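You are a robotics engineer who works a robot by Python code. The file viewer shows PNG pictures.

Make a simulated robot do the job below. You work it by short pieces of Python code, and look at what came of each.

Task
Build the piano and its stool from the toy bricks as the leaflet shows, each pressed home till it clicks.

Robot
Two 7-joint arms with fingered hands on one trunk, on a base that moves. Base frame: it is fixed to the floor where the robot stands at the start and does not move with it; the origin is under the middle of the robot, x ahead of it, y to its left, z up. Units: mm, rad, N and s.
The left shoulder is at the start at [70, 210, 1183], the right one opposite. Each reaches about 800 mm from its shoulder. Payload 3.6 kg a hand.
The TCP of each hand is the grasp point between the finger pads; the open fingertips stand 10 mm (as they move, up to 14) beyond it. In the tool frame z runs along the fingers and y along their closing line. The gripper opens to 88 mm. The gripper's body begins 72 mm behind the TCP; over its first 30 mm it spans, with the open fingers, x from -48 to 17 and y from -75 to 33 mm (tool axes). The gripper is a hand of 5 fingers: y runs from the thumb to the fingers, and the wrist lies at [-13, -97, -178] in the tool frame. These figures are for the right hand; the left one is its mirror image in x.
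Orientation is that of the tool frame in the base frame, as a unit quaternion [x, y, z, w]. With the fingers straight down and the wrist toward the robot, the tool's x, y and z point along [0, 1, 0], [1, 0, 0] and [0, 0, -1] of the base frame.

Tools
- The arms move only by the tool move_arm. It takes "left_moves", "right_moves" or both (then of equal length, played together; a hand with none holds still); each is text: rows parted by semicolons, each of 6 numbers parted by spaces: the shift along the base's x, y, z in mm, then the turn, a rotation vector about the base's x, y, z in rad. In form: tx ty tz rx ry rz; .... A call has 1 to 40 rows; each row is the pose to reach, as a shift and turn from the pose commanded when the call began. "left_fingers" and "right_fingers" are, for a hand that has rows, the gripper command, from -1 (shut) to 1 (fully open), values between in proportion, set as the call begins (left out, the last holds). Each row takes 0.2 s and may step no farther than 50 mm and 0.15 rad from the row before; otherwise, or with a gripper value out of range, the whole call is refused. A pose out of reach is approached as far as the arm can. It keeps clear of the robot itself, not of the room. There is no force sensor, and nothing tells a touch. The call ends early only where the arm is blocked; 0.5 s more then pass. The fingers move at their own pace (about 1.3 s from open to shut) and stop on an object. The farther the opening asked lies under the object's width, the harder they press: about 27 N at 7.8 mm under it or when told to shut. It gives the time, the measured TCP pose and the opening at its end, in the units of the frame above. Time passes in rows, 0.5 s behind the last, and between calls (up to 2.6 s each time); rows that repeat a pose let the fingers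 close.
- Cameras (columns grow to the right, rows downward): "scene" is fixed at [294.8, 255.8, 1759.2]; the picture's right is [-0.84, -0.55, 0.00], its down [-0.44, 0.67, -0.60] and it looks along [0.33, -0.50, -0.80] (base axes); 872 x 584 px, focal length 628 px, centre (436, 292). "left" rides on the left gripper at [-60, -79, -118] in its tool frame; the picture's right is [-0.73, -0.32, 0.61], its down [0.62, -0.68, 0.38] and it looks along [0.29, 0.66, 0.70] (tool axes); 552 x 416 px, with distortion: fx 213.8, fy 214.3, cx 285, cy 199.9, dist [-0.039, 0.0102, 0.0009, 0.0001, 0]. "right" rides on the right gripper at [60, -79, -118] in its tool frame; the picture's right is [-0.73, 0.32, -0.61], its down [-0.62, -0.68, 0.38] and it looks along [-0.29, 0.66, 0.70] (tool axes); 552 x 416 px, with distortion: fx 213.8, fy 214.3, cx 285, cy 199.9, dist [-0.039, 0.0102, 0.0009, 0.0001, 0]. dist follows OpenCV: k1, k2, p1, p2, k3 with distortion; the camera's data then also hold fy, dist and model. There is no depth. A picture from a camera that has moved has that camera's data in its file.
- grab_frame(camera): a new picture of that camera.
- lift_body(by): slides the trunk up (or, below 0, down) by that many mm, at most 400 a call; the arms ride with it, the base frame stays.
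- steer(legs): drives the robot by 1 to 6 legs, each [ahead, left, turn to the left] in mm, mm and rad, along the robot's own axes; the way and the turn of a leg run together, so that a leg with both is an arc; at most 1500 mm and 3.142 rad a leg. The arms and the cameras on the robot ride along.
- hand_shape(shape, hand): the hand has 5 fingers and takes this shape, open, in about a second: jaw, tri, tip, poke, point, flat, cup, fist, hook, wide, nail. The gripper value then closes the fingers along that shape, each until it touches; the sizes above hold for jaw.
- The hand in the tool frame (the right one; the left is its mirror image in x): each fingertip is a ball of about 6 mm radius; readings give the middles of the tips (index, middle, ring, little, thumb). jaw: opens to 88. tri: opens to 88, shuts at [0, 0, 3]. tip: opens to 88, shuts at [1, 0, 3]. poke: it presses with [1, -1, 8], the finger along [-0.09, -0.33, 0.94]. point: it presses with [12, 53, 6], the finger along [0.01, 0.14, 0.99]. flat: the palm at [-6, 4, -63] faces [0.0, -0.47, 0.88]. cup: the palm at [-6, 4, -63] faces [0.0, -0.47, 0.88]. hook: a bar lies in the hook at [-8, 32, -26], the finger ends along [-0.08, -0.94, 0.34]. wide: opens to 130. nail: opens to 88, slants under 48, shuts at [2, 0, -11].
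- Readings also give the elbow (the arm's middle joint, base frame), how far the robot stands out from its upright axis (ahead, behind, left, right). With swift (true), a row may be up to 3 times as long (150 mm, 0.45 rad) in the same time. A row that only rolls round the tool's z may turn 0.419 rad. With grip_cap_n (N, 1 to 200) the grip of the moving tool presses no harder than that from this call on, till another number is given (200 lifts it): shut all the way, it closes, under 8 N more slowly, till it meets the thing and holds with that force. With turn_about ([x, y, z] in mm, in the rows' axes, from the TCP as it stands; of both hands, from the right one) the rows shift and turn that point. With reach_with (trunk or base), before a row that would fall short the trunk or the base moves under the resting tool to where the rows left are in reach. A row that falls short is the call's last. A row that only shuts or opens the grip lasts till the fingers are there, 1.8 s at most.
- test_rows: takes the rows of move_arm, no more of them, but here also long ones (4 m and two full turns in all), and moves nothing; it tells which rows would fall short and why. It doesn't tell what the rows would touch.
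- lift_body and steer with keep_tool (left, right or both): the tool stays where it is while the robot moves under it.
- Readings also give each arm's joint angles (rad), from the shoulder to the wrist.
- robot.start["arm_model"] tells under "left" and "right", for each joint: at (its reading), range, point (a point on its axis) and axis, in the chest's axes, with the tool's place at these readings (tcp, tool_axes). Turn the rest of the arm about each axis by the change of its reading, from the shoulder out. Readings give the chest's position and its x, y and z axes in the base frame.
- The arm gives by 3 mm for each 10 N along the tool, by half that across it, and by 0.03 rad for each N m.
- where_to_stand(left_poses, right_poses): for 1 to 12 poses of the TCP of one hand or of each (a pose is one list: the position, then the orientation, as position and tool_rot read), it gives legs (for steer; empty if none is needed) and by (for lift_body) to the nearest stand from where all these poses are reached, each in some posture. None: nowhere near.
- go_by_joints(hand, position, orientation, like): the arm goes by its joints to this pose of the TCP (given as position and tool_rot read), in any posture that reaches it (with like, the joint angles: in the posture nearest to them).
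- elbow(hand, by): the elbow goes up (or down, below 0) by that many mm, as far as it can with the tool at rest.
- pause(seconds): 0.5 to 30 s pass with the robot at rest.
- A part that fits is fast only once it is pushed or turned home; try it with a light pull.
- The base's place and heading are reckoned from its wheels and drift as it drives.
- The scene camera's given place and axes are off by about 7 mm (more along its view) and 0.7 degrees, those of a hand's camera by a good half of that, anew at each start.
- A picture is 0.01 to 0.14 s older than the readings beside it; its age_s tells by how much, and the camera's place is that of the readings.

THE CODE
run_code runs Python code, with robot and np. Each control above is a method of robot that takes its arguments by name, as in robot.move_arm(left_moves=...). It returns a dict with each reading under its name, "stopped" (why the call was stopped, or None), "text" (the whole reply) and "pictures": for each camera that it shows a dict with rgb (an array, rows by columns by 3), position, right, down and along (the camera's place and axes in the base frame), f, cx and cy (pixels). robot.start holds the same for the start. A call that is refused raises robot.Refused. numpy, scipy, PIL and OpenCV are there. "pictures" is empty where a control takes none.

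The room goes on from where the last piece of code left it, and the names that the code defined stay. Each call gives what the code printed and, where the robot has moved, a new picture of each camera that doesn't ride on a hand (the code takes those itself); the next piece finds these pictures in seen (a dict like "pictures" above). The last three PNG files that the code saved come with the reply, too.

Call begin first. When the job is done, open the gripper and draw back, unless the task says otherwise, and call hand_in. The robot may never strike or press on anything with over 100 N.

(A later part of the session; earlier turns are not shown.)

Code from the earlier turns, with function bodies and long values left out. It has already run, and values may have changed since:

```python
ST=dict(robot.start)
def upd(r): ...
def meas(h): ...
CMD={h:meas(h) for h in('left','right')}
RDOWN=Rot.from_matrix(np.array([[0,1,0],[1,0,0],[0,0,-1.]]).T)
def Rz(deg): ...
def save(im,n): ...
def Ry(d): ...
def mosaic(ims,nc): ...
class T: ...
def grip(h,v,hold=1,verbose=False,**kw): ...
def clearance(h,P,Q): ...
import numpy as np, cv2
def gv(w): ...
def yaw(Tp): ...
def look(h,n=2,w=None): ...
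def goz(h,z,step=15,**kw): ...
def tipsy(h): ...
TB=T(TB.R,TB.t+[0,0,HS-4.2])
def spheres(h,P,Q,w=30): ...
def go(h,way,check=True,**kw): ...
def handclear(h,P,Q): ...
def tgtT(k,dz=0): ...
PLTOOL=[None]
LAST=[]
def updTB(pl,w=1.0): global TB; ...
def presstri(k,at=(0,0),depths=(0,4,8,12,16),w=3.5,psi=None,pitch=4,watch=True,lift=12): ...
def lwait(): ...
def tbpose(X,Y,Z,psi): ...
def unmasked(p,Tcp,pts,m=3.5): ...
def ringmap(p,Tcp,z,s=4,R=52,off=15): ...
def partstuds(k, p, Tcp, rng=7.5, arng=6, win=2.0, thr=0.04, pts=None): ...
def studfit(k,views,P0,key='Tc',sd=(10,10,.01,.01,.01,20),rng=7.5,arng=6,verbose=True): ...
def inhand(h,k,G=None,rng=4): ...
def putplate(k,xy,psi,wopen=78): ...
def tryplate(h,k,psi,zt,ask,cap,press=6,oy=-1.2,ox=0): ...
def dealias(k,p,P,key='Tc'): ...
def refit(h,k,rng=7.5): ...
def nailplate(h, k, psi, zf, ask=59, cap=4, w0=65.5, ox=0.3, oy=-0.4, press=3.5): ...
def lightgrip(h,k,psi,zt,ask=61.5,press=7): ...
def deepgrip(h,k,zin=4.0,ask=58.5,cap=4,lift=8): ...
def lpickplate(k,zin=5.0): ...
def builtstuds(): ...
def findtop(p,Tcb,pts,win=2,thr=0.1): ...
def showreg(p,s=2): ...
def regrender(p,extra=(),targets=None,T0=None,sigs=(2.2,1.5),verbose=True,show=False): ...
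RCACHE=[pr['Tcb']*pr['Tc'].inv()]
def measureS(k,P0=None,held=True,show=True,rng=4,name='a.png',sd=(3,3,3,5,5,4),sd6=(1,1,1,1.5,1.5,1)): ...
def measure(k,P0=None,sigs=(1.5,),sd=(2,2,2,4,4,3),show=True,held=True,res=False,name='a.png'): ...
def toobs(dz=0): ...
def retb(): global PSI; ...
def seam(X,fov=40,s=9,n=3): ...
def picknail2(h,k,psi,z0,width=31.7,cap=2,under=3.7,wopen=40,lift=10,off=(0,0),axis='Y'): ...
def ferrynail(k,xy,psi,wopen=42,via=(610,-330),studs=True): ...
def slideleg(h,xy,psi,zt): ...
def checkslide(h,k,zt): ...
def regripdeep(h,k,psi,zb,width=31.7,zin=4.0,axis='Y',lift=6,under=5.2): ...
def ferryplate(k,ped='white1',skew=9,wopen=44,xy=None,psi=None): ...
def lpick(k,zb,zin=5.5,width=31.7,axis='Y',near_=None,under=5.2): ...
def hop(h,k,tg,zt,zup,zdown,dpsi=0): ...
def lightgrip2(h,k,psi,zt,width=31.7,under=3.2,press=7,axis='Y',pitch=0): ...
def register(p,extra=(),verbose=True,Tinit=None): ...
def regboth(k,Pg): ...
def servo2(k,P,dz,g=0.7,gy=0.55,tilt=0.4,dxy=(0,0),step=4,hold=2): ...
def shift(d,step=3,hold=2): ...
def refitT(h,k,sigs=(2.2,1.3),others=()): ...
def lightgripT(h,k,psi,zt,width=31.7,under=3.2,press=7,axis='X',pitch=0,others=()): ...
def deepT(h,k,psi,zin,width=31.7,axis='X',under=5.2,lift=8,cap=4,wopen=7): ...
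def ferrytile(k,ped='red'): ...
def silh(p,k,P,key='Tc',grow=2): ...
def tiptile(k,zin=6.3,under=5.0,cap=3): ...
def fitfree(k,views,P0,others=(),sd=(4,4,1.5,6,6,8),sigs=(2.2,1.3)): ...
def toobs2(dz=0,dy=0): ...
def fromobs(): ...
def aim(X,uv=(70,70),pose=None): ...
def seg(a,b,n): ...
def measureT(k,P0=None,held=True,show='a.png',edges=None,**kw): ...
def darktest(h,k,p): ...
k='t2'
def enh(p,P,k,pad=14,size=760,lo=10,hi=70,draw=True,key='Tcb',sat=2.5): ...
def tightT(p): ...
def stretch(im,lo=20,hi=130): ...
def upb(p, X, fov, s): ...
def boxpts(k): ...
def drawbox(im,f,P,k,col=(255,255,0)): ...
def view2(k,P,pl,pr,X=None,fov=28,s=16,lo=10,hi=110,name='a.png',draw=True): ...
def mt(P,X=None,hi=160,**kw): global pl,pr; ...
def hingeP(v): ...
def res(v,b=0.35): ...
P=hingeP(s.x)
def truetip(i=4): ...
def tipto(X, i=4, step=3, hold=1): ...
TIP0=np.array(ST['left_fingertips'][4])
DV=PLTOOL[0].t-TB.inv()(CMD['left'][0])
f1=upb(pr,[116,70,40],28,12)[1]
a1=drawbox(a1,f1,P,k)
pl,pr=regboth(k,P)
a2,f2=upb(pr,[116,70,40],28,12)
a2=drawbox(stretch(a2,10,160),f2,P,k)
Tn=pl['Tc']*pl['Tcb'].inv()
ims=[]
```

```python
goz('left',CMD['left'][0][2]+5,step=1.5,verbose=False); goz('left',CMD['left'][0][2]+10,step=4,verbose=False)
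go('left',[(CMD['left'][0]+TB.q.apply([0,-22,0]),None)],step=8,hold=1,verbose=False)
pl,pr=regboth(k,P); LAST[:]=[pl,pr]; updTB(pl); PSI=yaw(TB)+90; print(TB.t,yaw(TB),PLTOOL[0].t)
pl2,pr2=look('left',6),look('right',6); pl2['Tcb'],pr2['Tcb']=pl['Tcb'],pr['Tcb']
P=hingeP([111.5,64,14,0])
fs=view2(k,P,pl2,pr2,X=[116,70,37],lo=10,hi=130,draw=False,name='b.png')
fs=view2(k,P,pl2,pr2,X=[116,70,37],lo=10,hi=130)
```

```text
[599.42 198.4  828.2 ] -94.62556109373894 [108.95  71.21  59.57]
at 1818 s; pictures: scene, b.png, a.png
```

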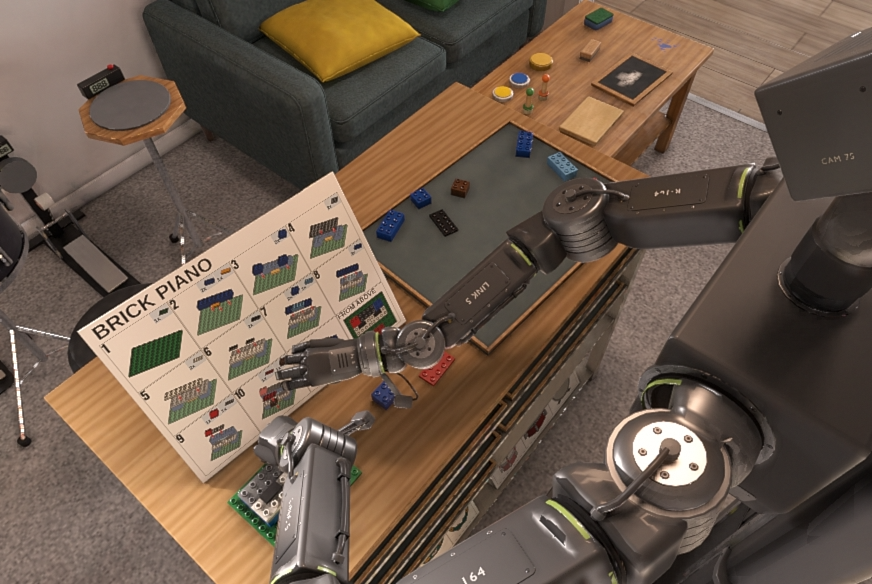

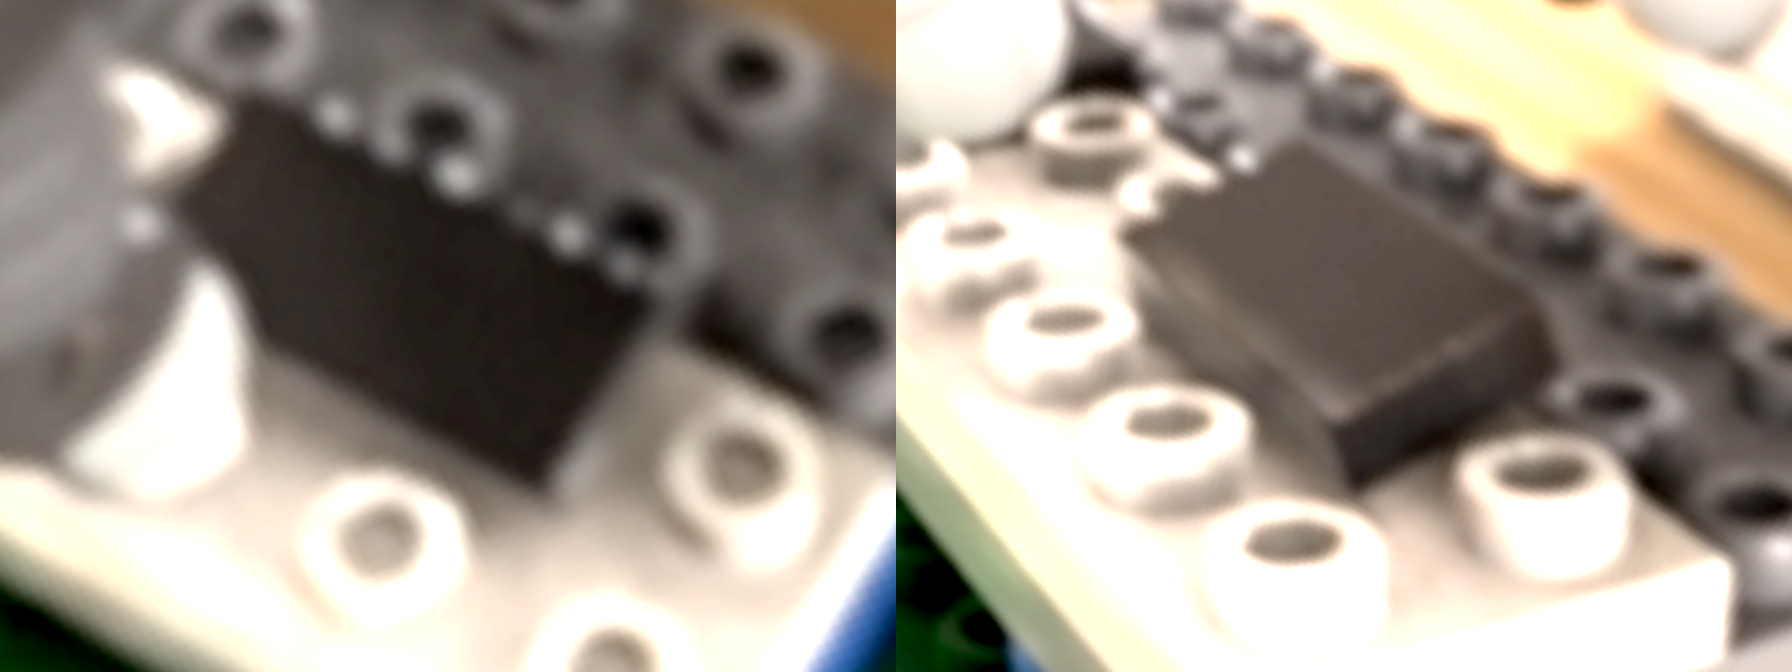

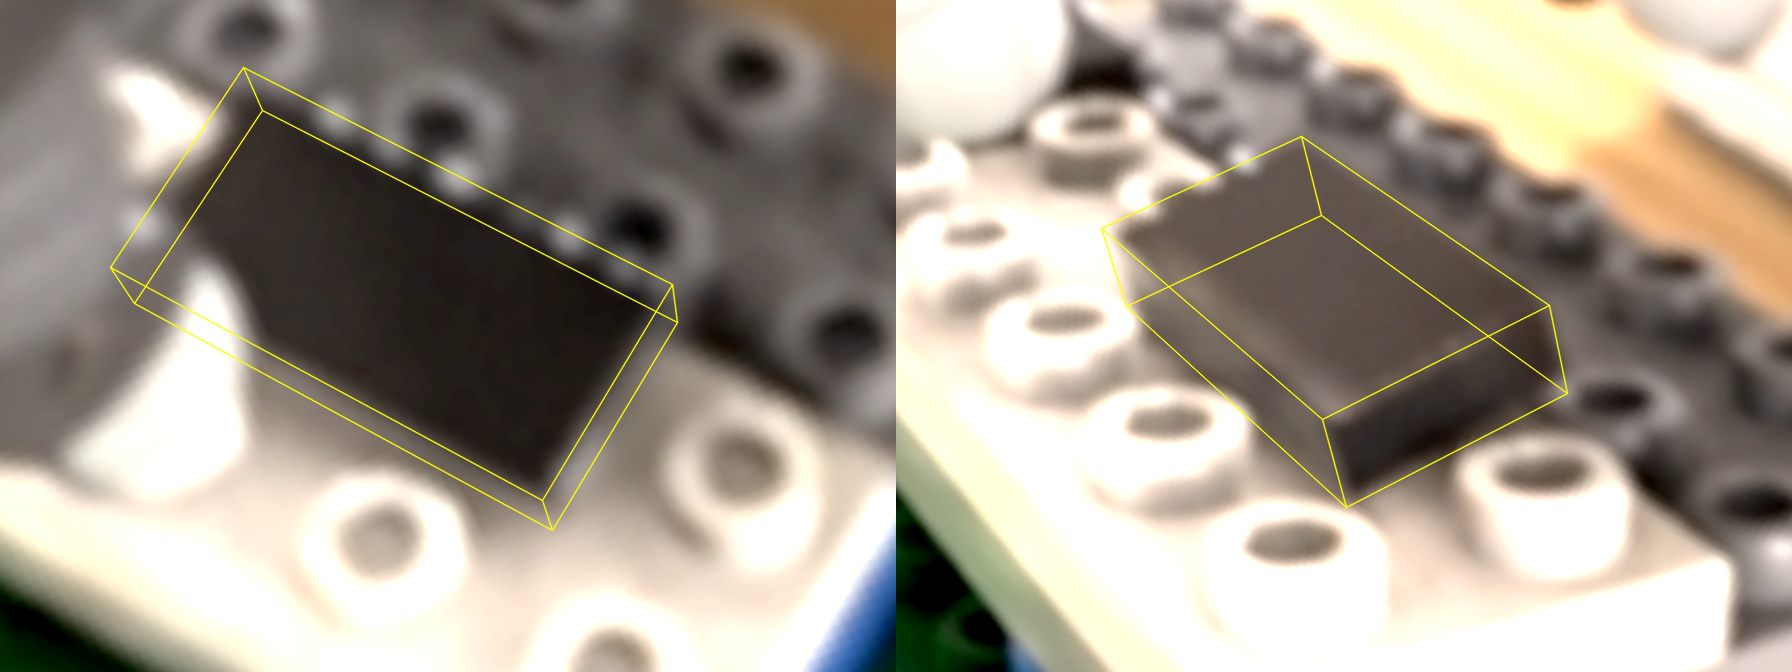

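```python
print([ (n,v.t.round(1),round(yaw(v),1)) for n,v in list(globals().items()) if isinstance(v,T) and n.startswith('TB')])
DV=PLTOOL[0].t-TB.inv()(CMD['left'][0]); TIP0=np.array(ST['left_fingertips'][4]); print(DV,TIP0)
tipto([111.8,76.3,54],step=8); tipto([111.8,76.3,50],step=3)
pl,pr=regboth(k,P); print(truetip()); DV=PLTOOL[0].t-TB.inv()(CMD['left'][0]); print('DV',DV)
fs=view2(k,P,pl,pr,X=[116,72,40],hi=160)
```

```text
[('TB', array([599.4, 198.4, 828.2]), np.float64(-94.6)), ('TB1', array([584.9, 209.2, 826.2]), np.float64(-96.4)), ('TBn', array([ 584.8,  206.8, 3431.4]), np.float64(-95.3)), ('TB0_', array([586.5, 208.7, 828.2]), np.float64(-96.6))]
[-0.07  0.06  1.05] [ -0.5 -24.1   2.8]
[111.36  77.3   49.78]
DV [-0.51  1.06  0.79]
at 1820 s; pictures: scene, a.png
```

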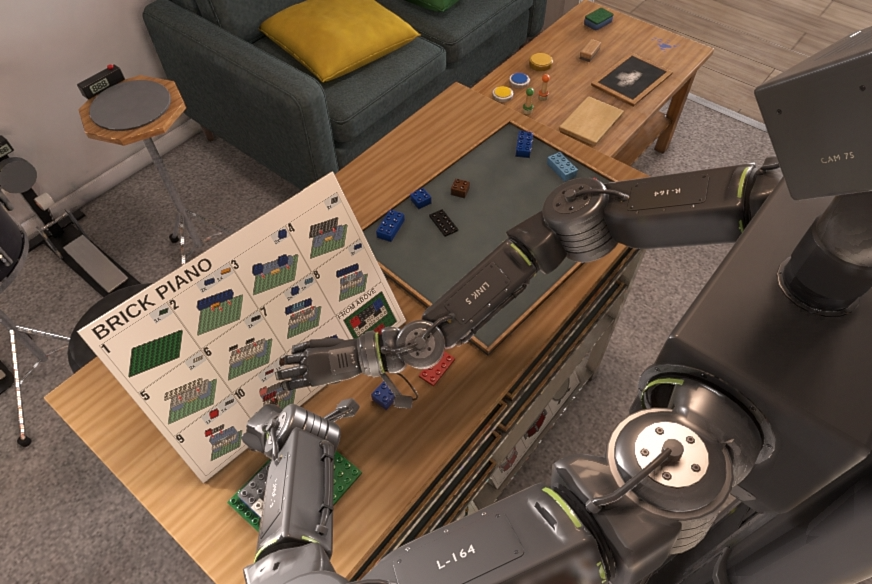

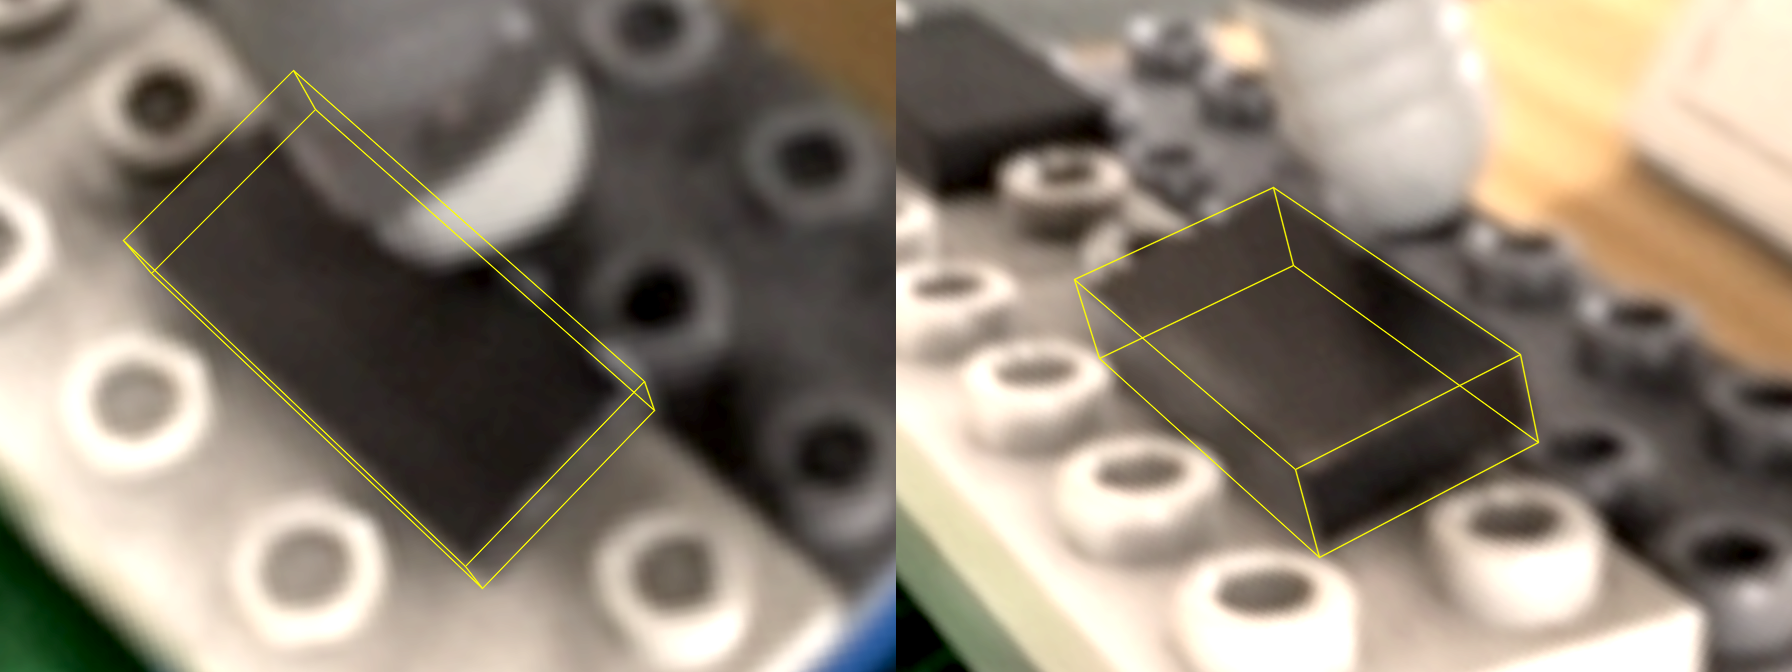

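```python
ims=[]
for y,z in((77.2,47.4),(77.5,46.4),(77.8,45.4)):
    tipto([112.0,y,z],step=0.7,hold=1)
    pl,pr=regboth(k,P); im,f=upb(pr,[116,72,39],26,11); ims.append(drawbox(stretch(im,10,160),f,tgtT(k),k))
    e=meas('left')[0]-CMD['left'][0]; print(y,z,'err',TB.q.inv().apply(e),truetip(),tipsy('left'))
save(mosaic(ims,3),'a.png')
```

```text
77.2 47.4 err [ 0.39 -0.12  0.29] [112.67  76.41  47.48] w 34.6 idx [-6.9 23.   2.9] mid [ 7.2 23.2  2.7] th [ -0.5 -24.1   2.8]
77.5 46.4 err [ 0.48 -0.22  1.09] [112.78  76.49  47.38] w 35.3 idx [-6.9 23.   2.9] mid [ 7.2 23.2  2.7] th [ -0.5 -24.1   2.8]
77.8 45.4 err [ 0.66 -0.3   1.89] [112.98  76.65  47.16] w 35.4 idx [-6.9 23.   2.9] mid [ 7.2 23.2  2.7] th [ -0.5 -24.1   2.8]
at 1823 s; pictures: scene, a.png
```

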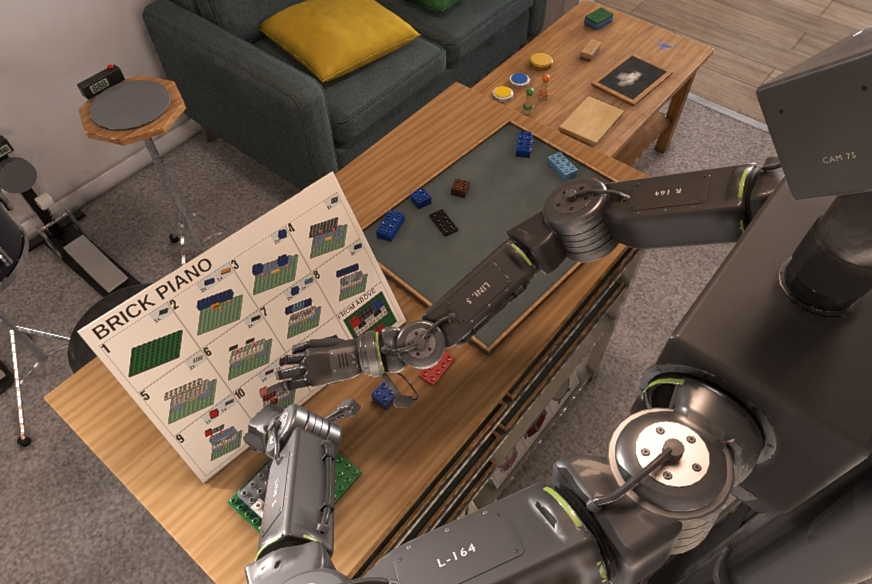

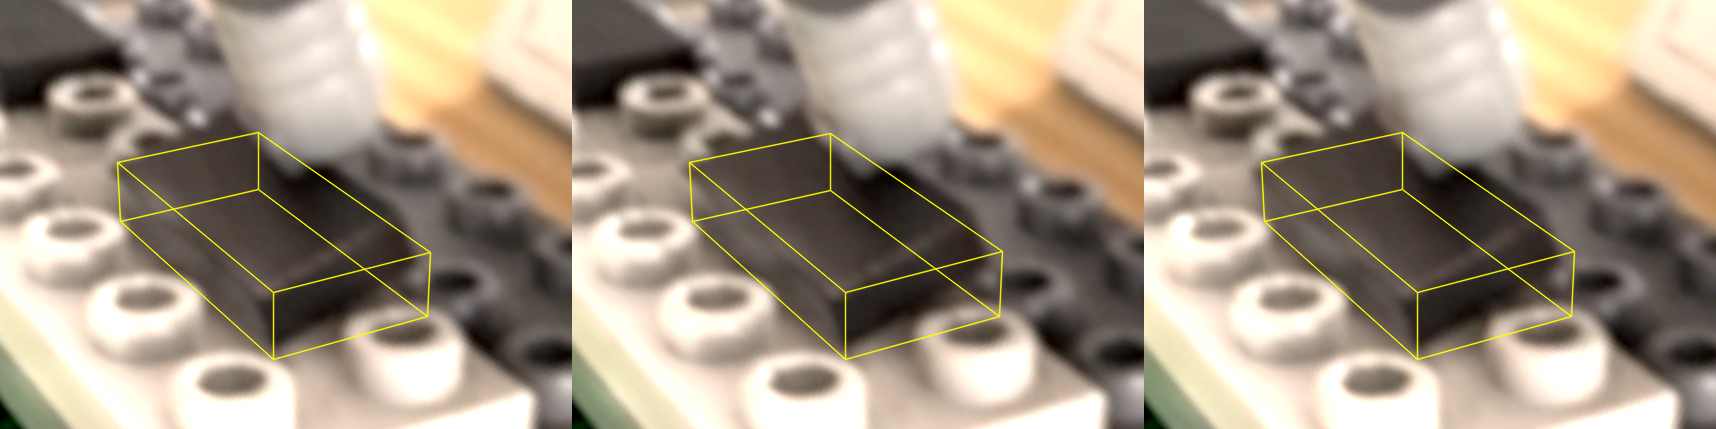

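```python
ims=[]
for y,z in((79.0,45.4),(80.2,45.2)):
    tipto([111.6,y,z],step=0.7,hold=1)
    pl,pr=regboth(k,P); im,f=upb(pr,[116,72,39],26,14); ims.append(drawbox(stretch(im,10,160),f,tgtT(k),k))
    e=meas('left')[0]-CMD['left'][0]; Tn=pl['Tc']*pl['Tcb'].inv(); print(y,z,'err',TB.q.inv().apply(e),truetip(),tipsy('left'),Tn.t)
save(mosaic(ims,3),'a.png')
```

```text
79.0 45.4 err [ 1.65 -0.05  2.39] [112.71  76.13  47.66] w 33.9 idx [-6.9 23.   2.9] mid [ 7.2 23.2  2.7] th [ -0.2 -25.5   2.9] [600.11 199.39 825.01]
80.2 45.2 err [ 1.11 -2.09  2.09] [111.91  76.32  47.48] w 36.4 idx [-6.9 23.   2.9] mid [ 7.2 23.2  2.7] th [  0.2 -26.2   2.4] [600.44 198.92 825.26]
at 1824 s; pictures: scene
```

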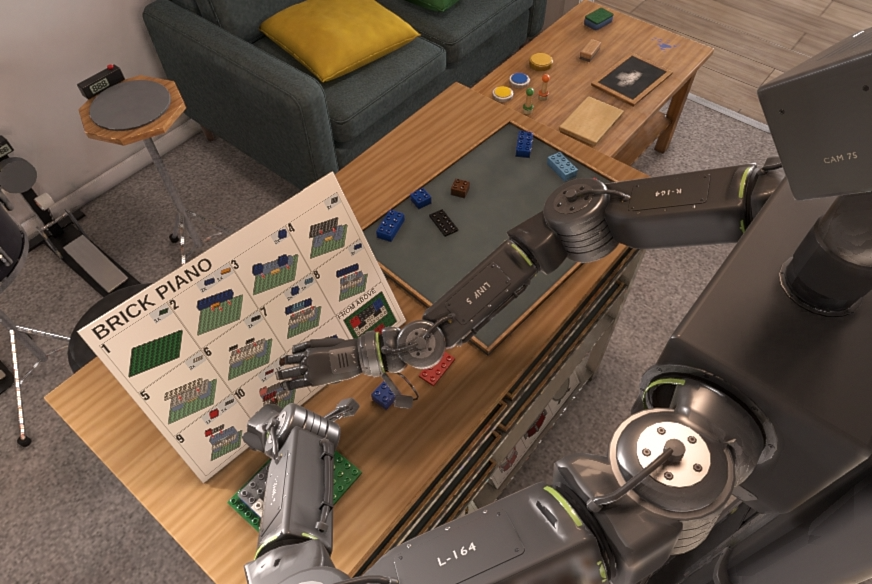

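```python
save(mosaic(ims,2),'c.png')
fs=view2(k,P,pl,pr,X=[116,72,40],hi=200,name='d.png',fov=22,s=20)
```

```text
at 1824 s; pictures: c.png, d.png
```

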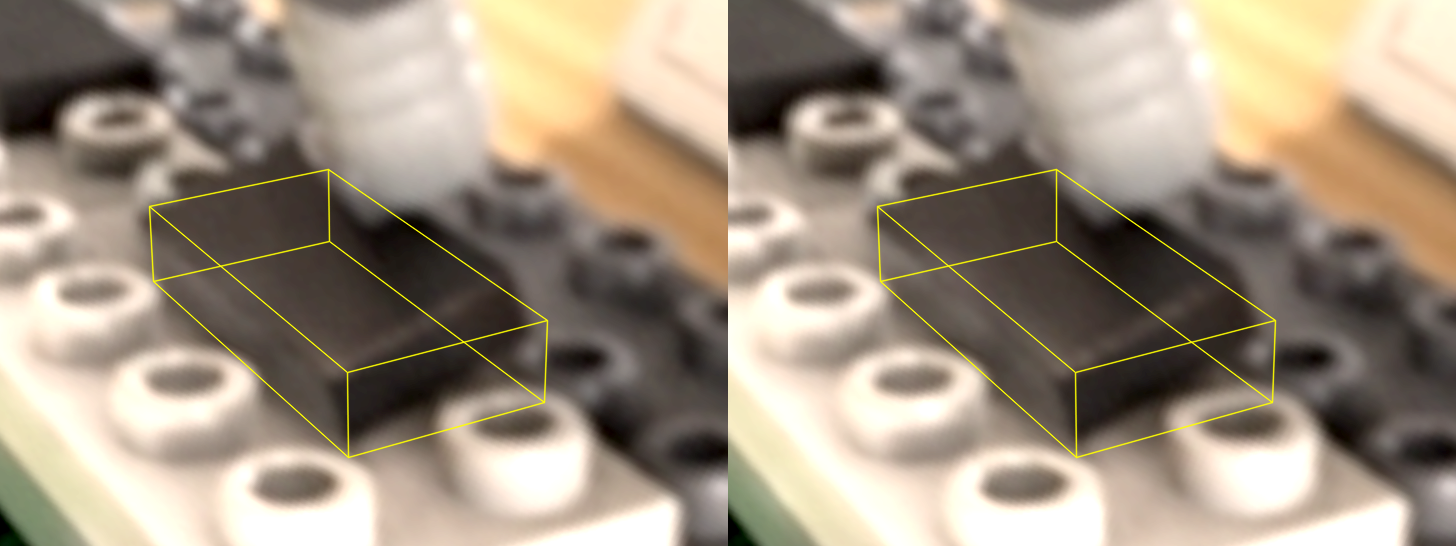

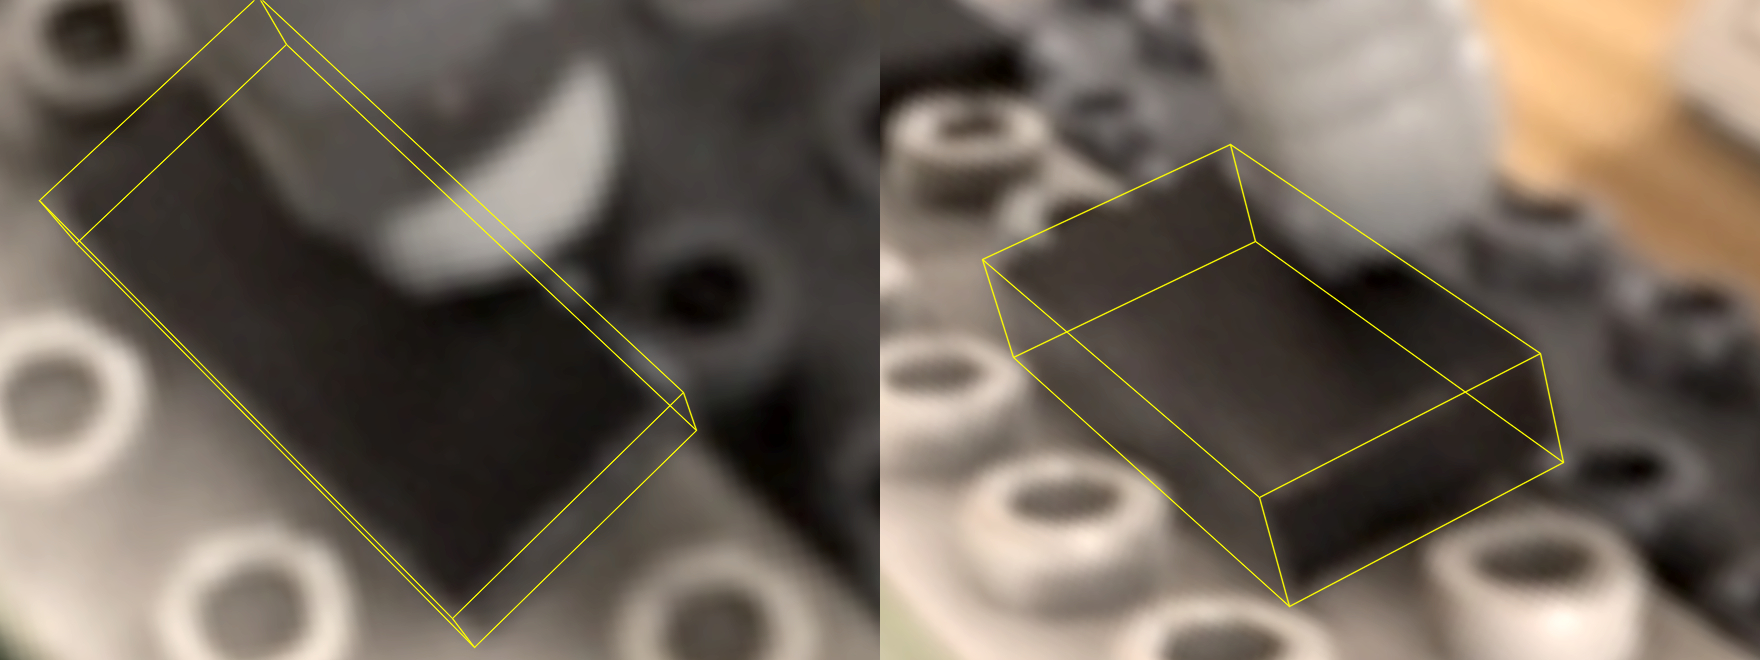

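```python
tipto([111.6,78.0,46.5],step=0.8); tipto([111.6,78.0,50.5],step=1.5)
pl,pr=regboth(k,P); updTB(pl); PSI=yaw(TB)+90; DV=PLTOOL[0].t-TB.inv()(CMD['left'][0]); TIP0=np.array(ST['left_fingertips'][4]); print(DV,truetip())
tipto([111.7,79.4,49.0],step=1.5,hold=2)
pl,pr=regboth(k,P); DV=PLTOOL[0].t-TB.inv()(CMD['left'][0]); print(DV,truetip())
ims=[]
for y,z in((79.2,47.6),(79.4,46.6),(79.7,45.6)):
    tipto([111.7,y,z],step=0.7,hold=1)
    pl,pr=regboth(k,P); im,f=upb(pr,[116,72,39],26,11); ims.append(drawbox(stretch(im,10,160),f,tgtT(k),k))
    e=meas('left')[0]-CMD['left'][0]; print(y,z,'err',TB.q.inv().apply(e),truetip(),tipsy('left'))
save(mosaic(ims,3),'e.png')
```

```text
[-0.11  0.15  0.27] [110.93  74.3   51.05]
[ 0.1  -0.3   0.06] [111.89  78.95  48.82]
79.2 47.6 err [-0.83 -0.13  1.16] [111.89  78.93  48.82] w 35.3 idx [-6.9 23.   2.9] mid [ 7.2 23.2  2.7] th [  0.3 -23.4   1.8]
79.4 46.6 err [-0.01  0.83  1.46] [112.4   78.01  47.97] w 35.8 idx [-6.9 23.   2.9] mid [ 7.2 23.2  2.7] th [ -0.1 -25.1   2.4]
79.7 45.6 err [-0.23  0.72  2.16] [112.29  78.2   47.8 ] w 35.8 idx [-6.9 23.   2.9] mid [ 7.2 23.2  2.7] th [ -0.1 -25.1   2.4]
at 1831 s; pictures: scene, e.png
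```

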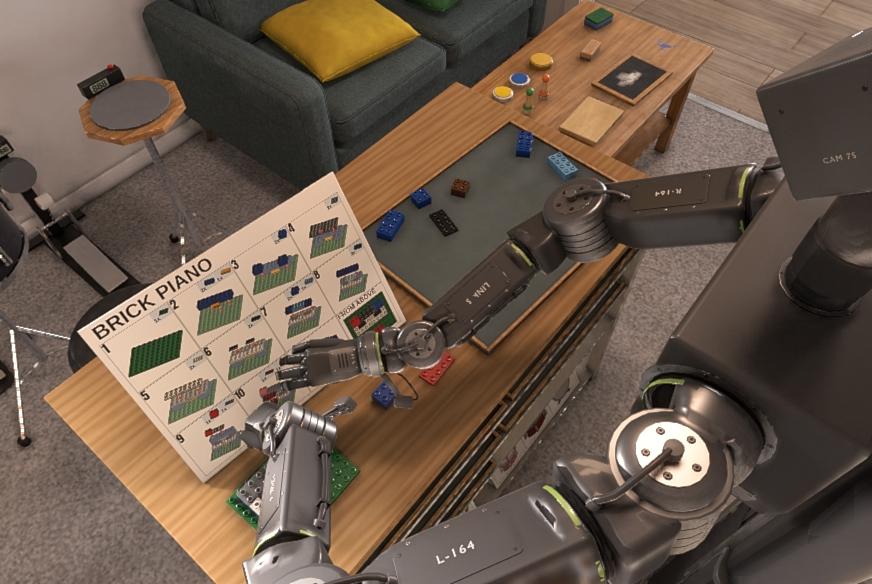

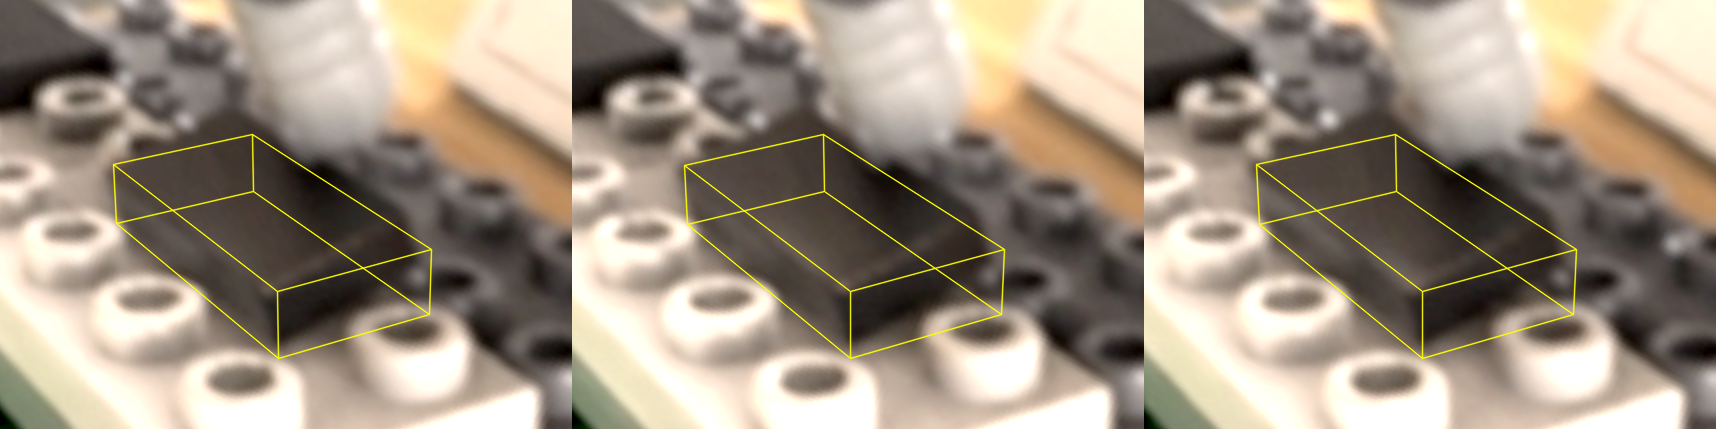

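```python
tipto([111.7,78.6,46.8],step=0.8); tipto([111.7,78.6,51],step=1.5); goz('left',CMD['left'][0][2]+18,step=6,verbose=False)
p=retb(); print(TB.t,yaw(TB))
Pp,Qp=tbpose(112,75,45,PSI-90)
print('clear',handclear('left',Pp,Qp), CMD['right'][0])
for d in ([0,-15,0],[0,-25,5],[10,-20,0],[-10,-25,0],[0,-35,10]):
    Pr,Qr=CMD['right']; B,s=spheres('right',Pr+d,Qr,w=8); out=[]
    for ps in (PSI,PSI-30,PSI-60,PSI-90):
        A,r=spheres('left',*tbpose(112,75,45,ps),w=30); out.append(round((np.linalg.norm(A[:,None]-B[None],axis=2)-r[:,None]-s[None]).min()))
    print(d,out,clearance('right',Pr+d,Qr))
```

```text
[601.45 198.03 828.2 ] -94.1318271345149
clear 13 [726.49  10.38 940.31]
[0, -15, 0] [39, 34, 24, 22] (32, 66)
[0, -25, 5] [48, 44, 34, 32] (33, 71)
[10, -20, 0] [47, 42, 32, 28] (23, 66)
[-10, -25, 0] [41, 40, 29, 25] (39, 66)
[0, -35, 10] [56, 55, 44, 41] (34, 76)
at 1834 s; pictures: scene
```

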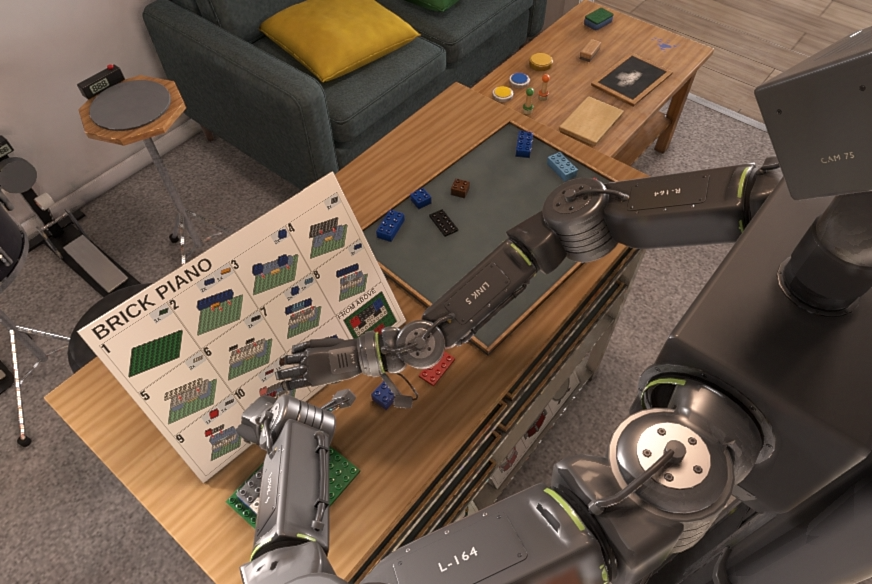

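```python
go('right',[(CMD['right'][0]+[0,-15,0],None)],step=10,hold=1,verbose=False); RCACHE[:]=[]
go('left',[tbpose(108,66,72,PSI)],step=12,verbose=False); print(clearance('left',*CMD['left']))
upd(robot.hand_shape(shape='tip',hand='left')); grip('left',gv(2),hold=3,grip_cap_n=200)
Q=Rz(PSI-90)*Ry(-3)*RDOWN
go('left',[(TB(np.array([112,75,70.])),Q),(TB(np.array([112,75,54.])),Q)],step=8,astep=0.1,hold=2,verbose=False)
pl,pr=regboth(k,P); print(len(pl['obs']),len(pr['obs']),PLTOOL[0].t,tipsy('left'),truetip(0),truetip(4))
fs=view2(k,P,pl,pr,X=[114,72,42],hi=200,name='d.png',fov=26,s=17)
```

```text
(64, 70)
34 14 [111.26  74.65  54.77] w 4.0 idx [-0.9  6.9  2.7] mid [  7.   -2.6 -38.8] th [ 0.6 -7.5  3.3] [118.28  73.75  52.42] [103.93  75.23  51.11]
at 1846 s; pictures: scene, d.png
```

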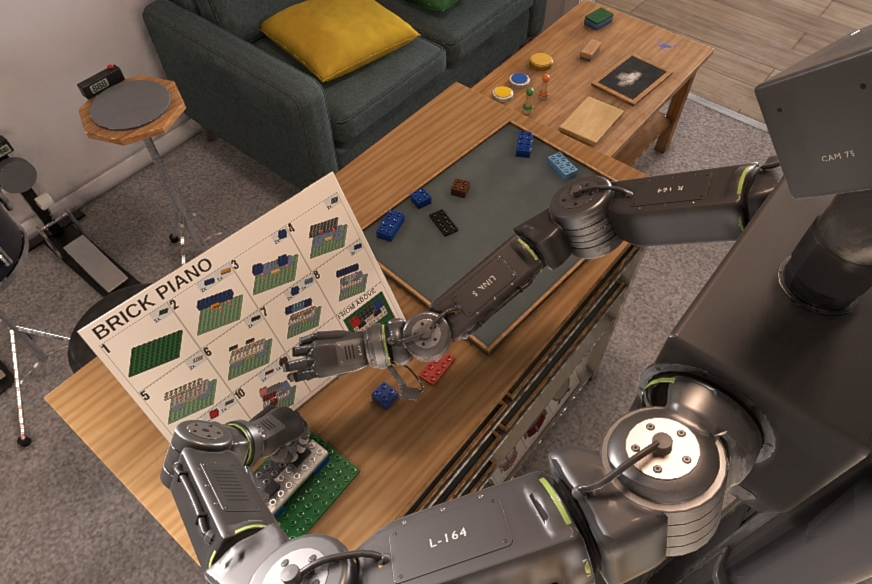

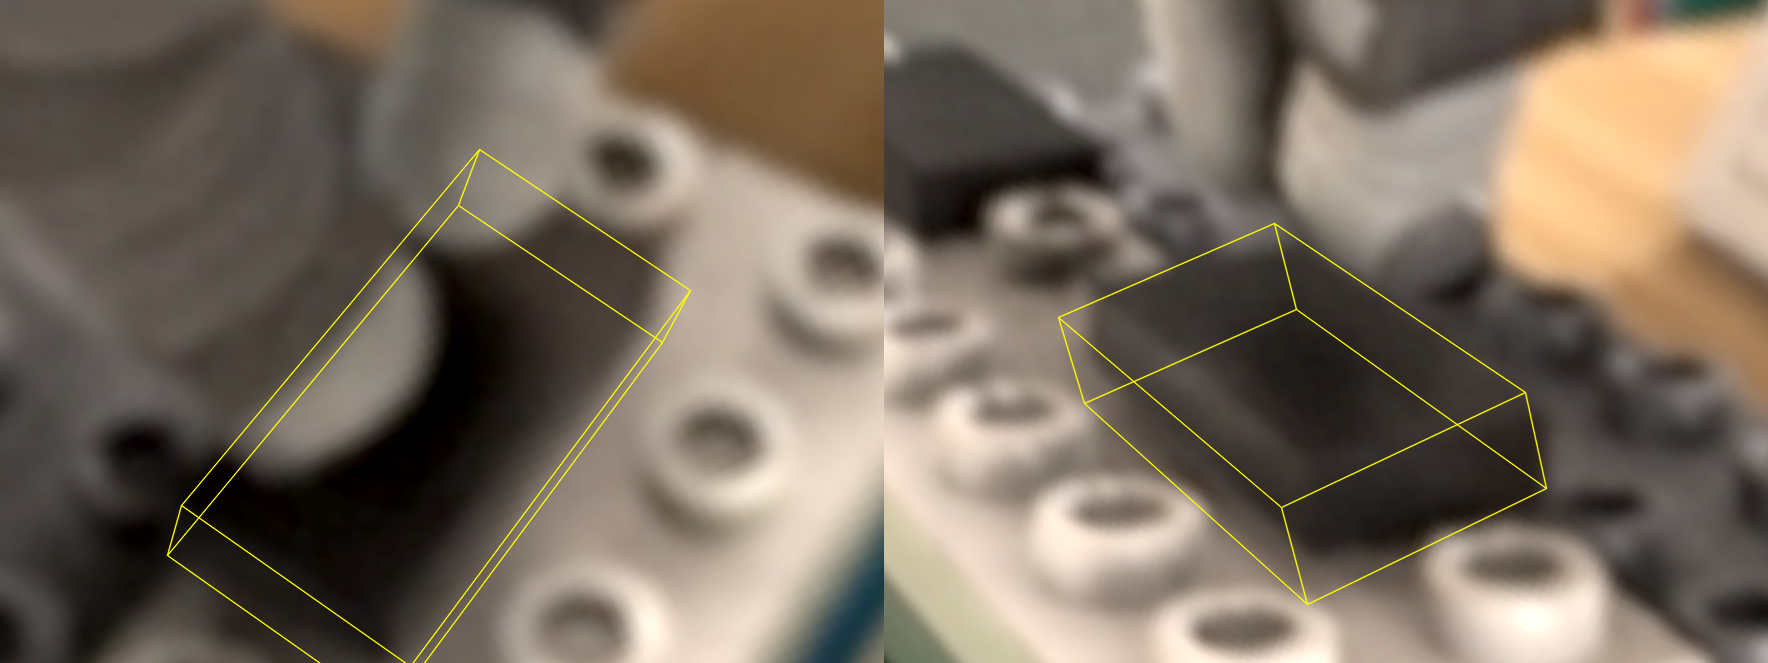

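```python
pl2,pr2=look('left',6),look('right',6); pl2['Tcb'],pr2['Tcb']=pl['Tcb'],pr['Tcb']
P=tgtT(k,3.5)
fs=view2(k,P,pl2,pr2,X=[114,72,40],hi=110,name='c.png',fov=28,s=16,draw=False)
fs=view2(k,P,pl2,pr2,X=[114,72,40],hi=110,name='d.png',fov=28,s=16)
```

```text
at 1846 s; pictures: c.png, d.png
```

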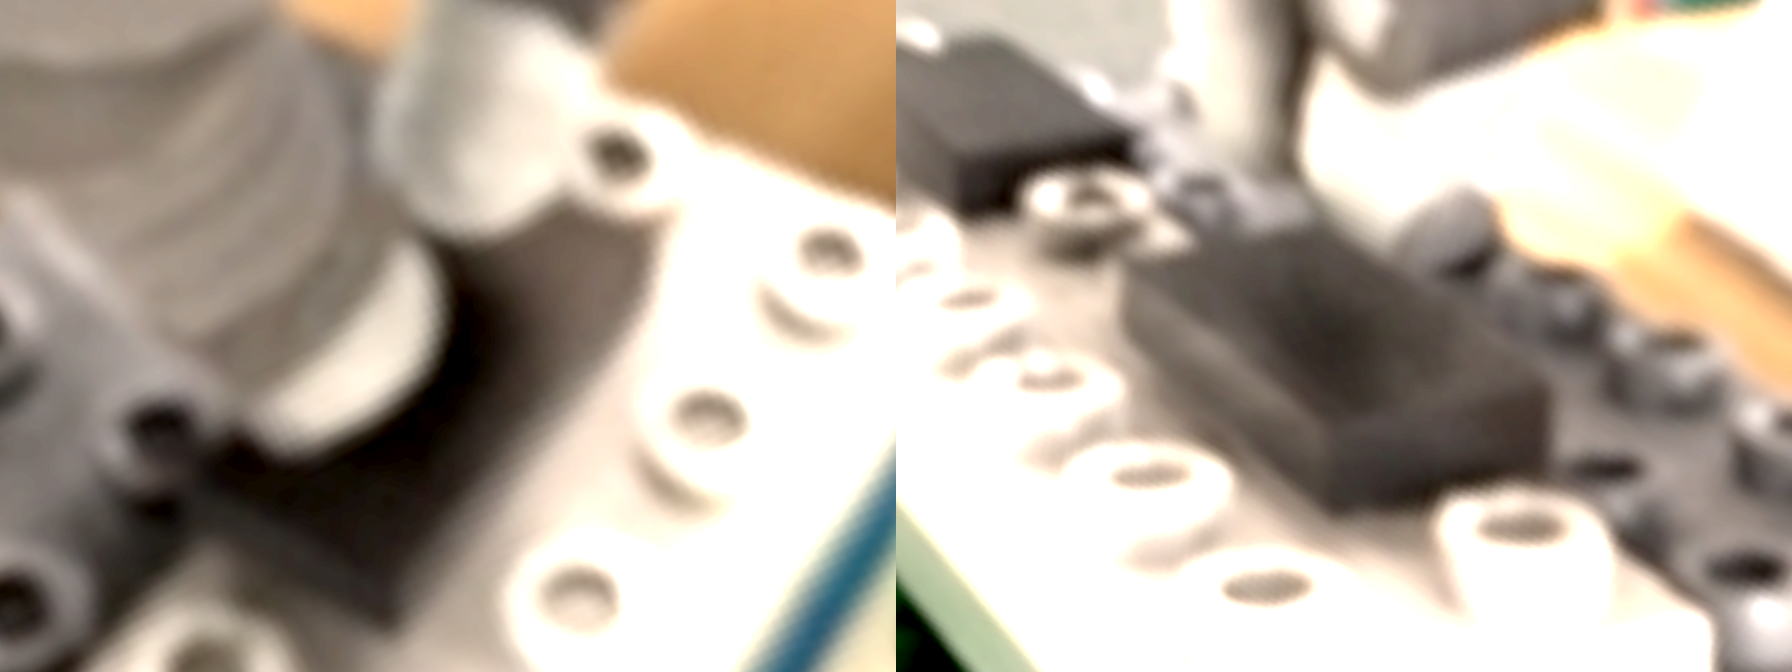

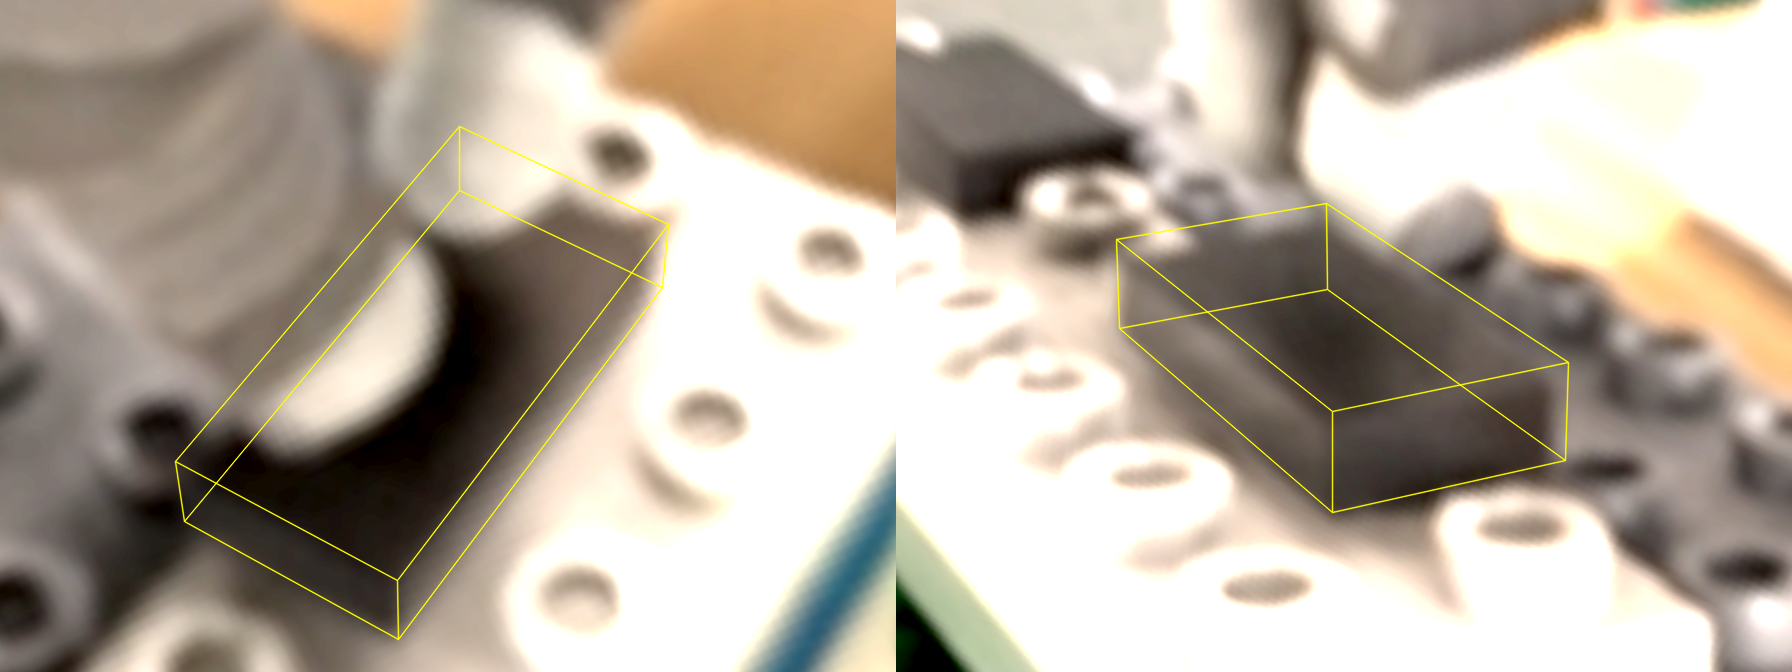

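```python
updTB(pl); PSI=yaw(TB)+90
ims=presstri(k,at=(0.5,0.8),depths=(-3,-1.5,0,1.5,3),w=2,psi=PSI-90,pitch=3); save(mosaic(ims,3),'e.png')
pl,pr=regboth(k,tgtT(k)); print(PLTOOL[0].t)
fs=view2(k,tgtT(k),pl,pr,X=[114,72,38],hi=130,name='d.png',fov=28,s=16)
```

```text
t2 (0.5, 0.8) d-3: z+3.7 F2 | d-1.5: z+3.4 F6 | d0: z+1.6 F5 | d1.5: z+1.1 F9 | d3: z+0.9 F13 | w 2.4 idx [-0.9  7.5  3.7] mid [  7.   -2.6 -38.8] th [-0.5 -7.5  3.2]
[112.24  73.36  58.97]
at 1853 s; pictures: scene, e.png, d.png
```

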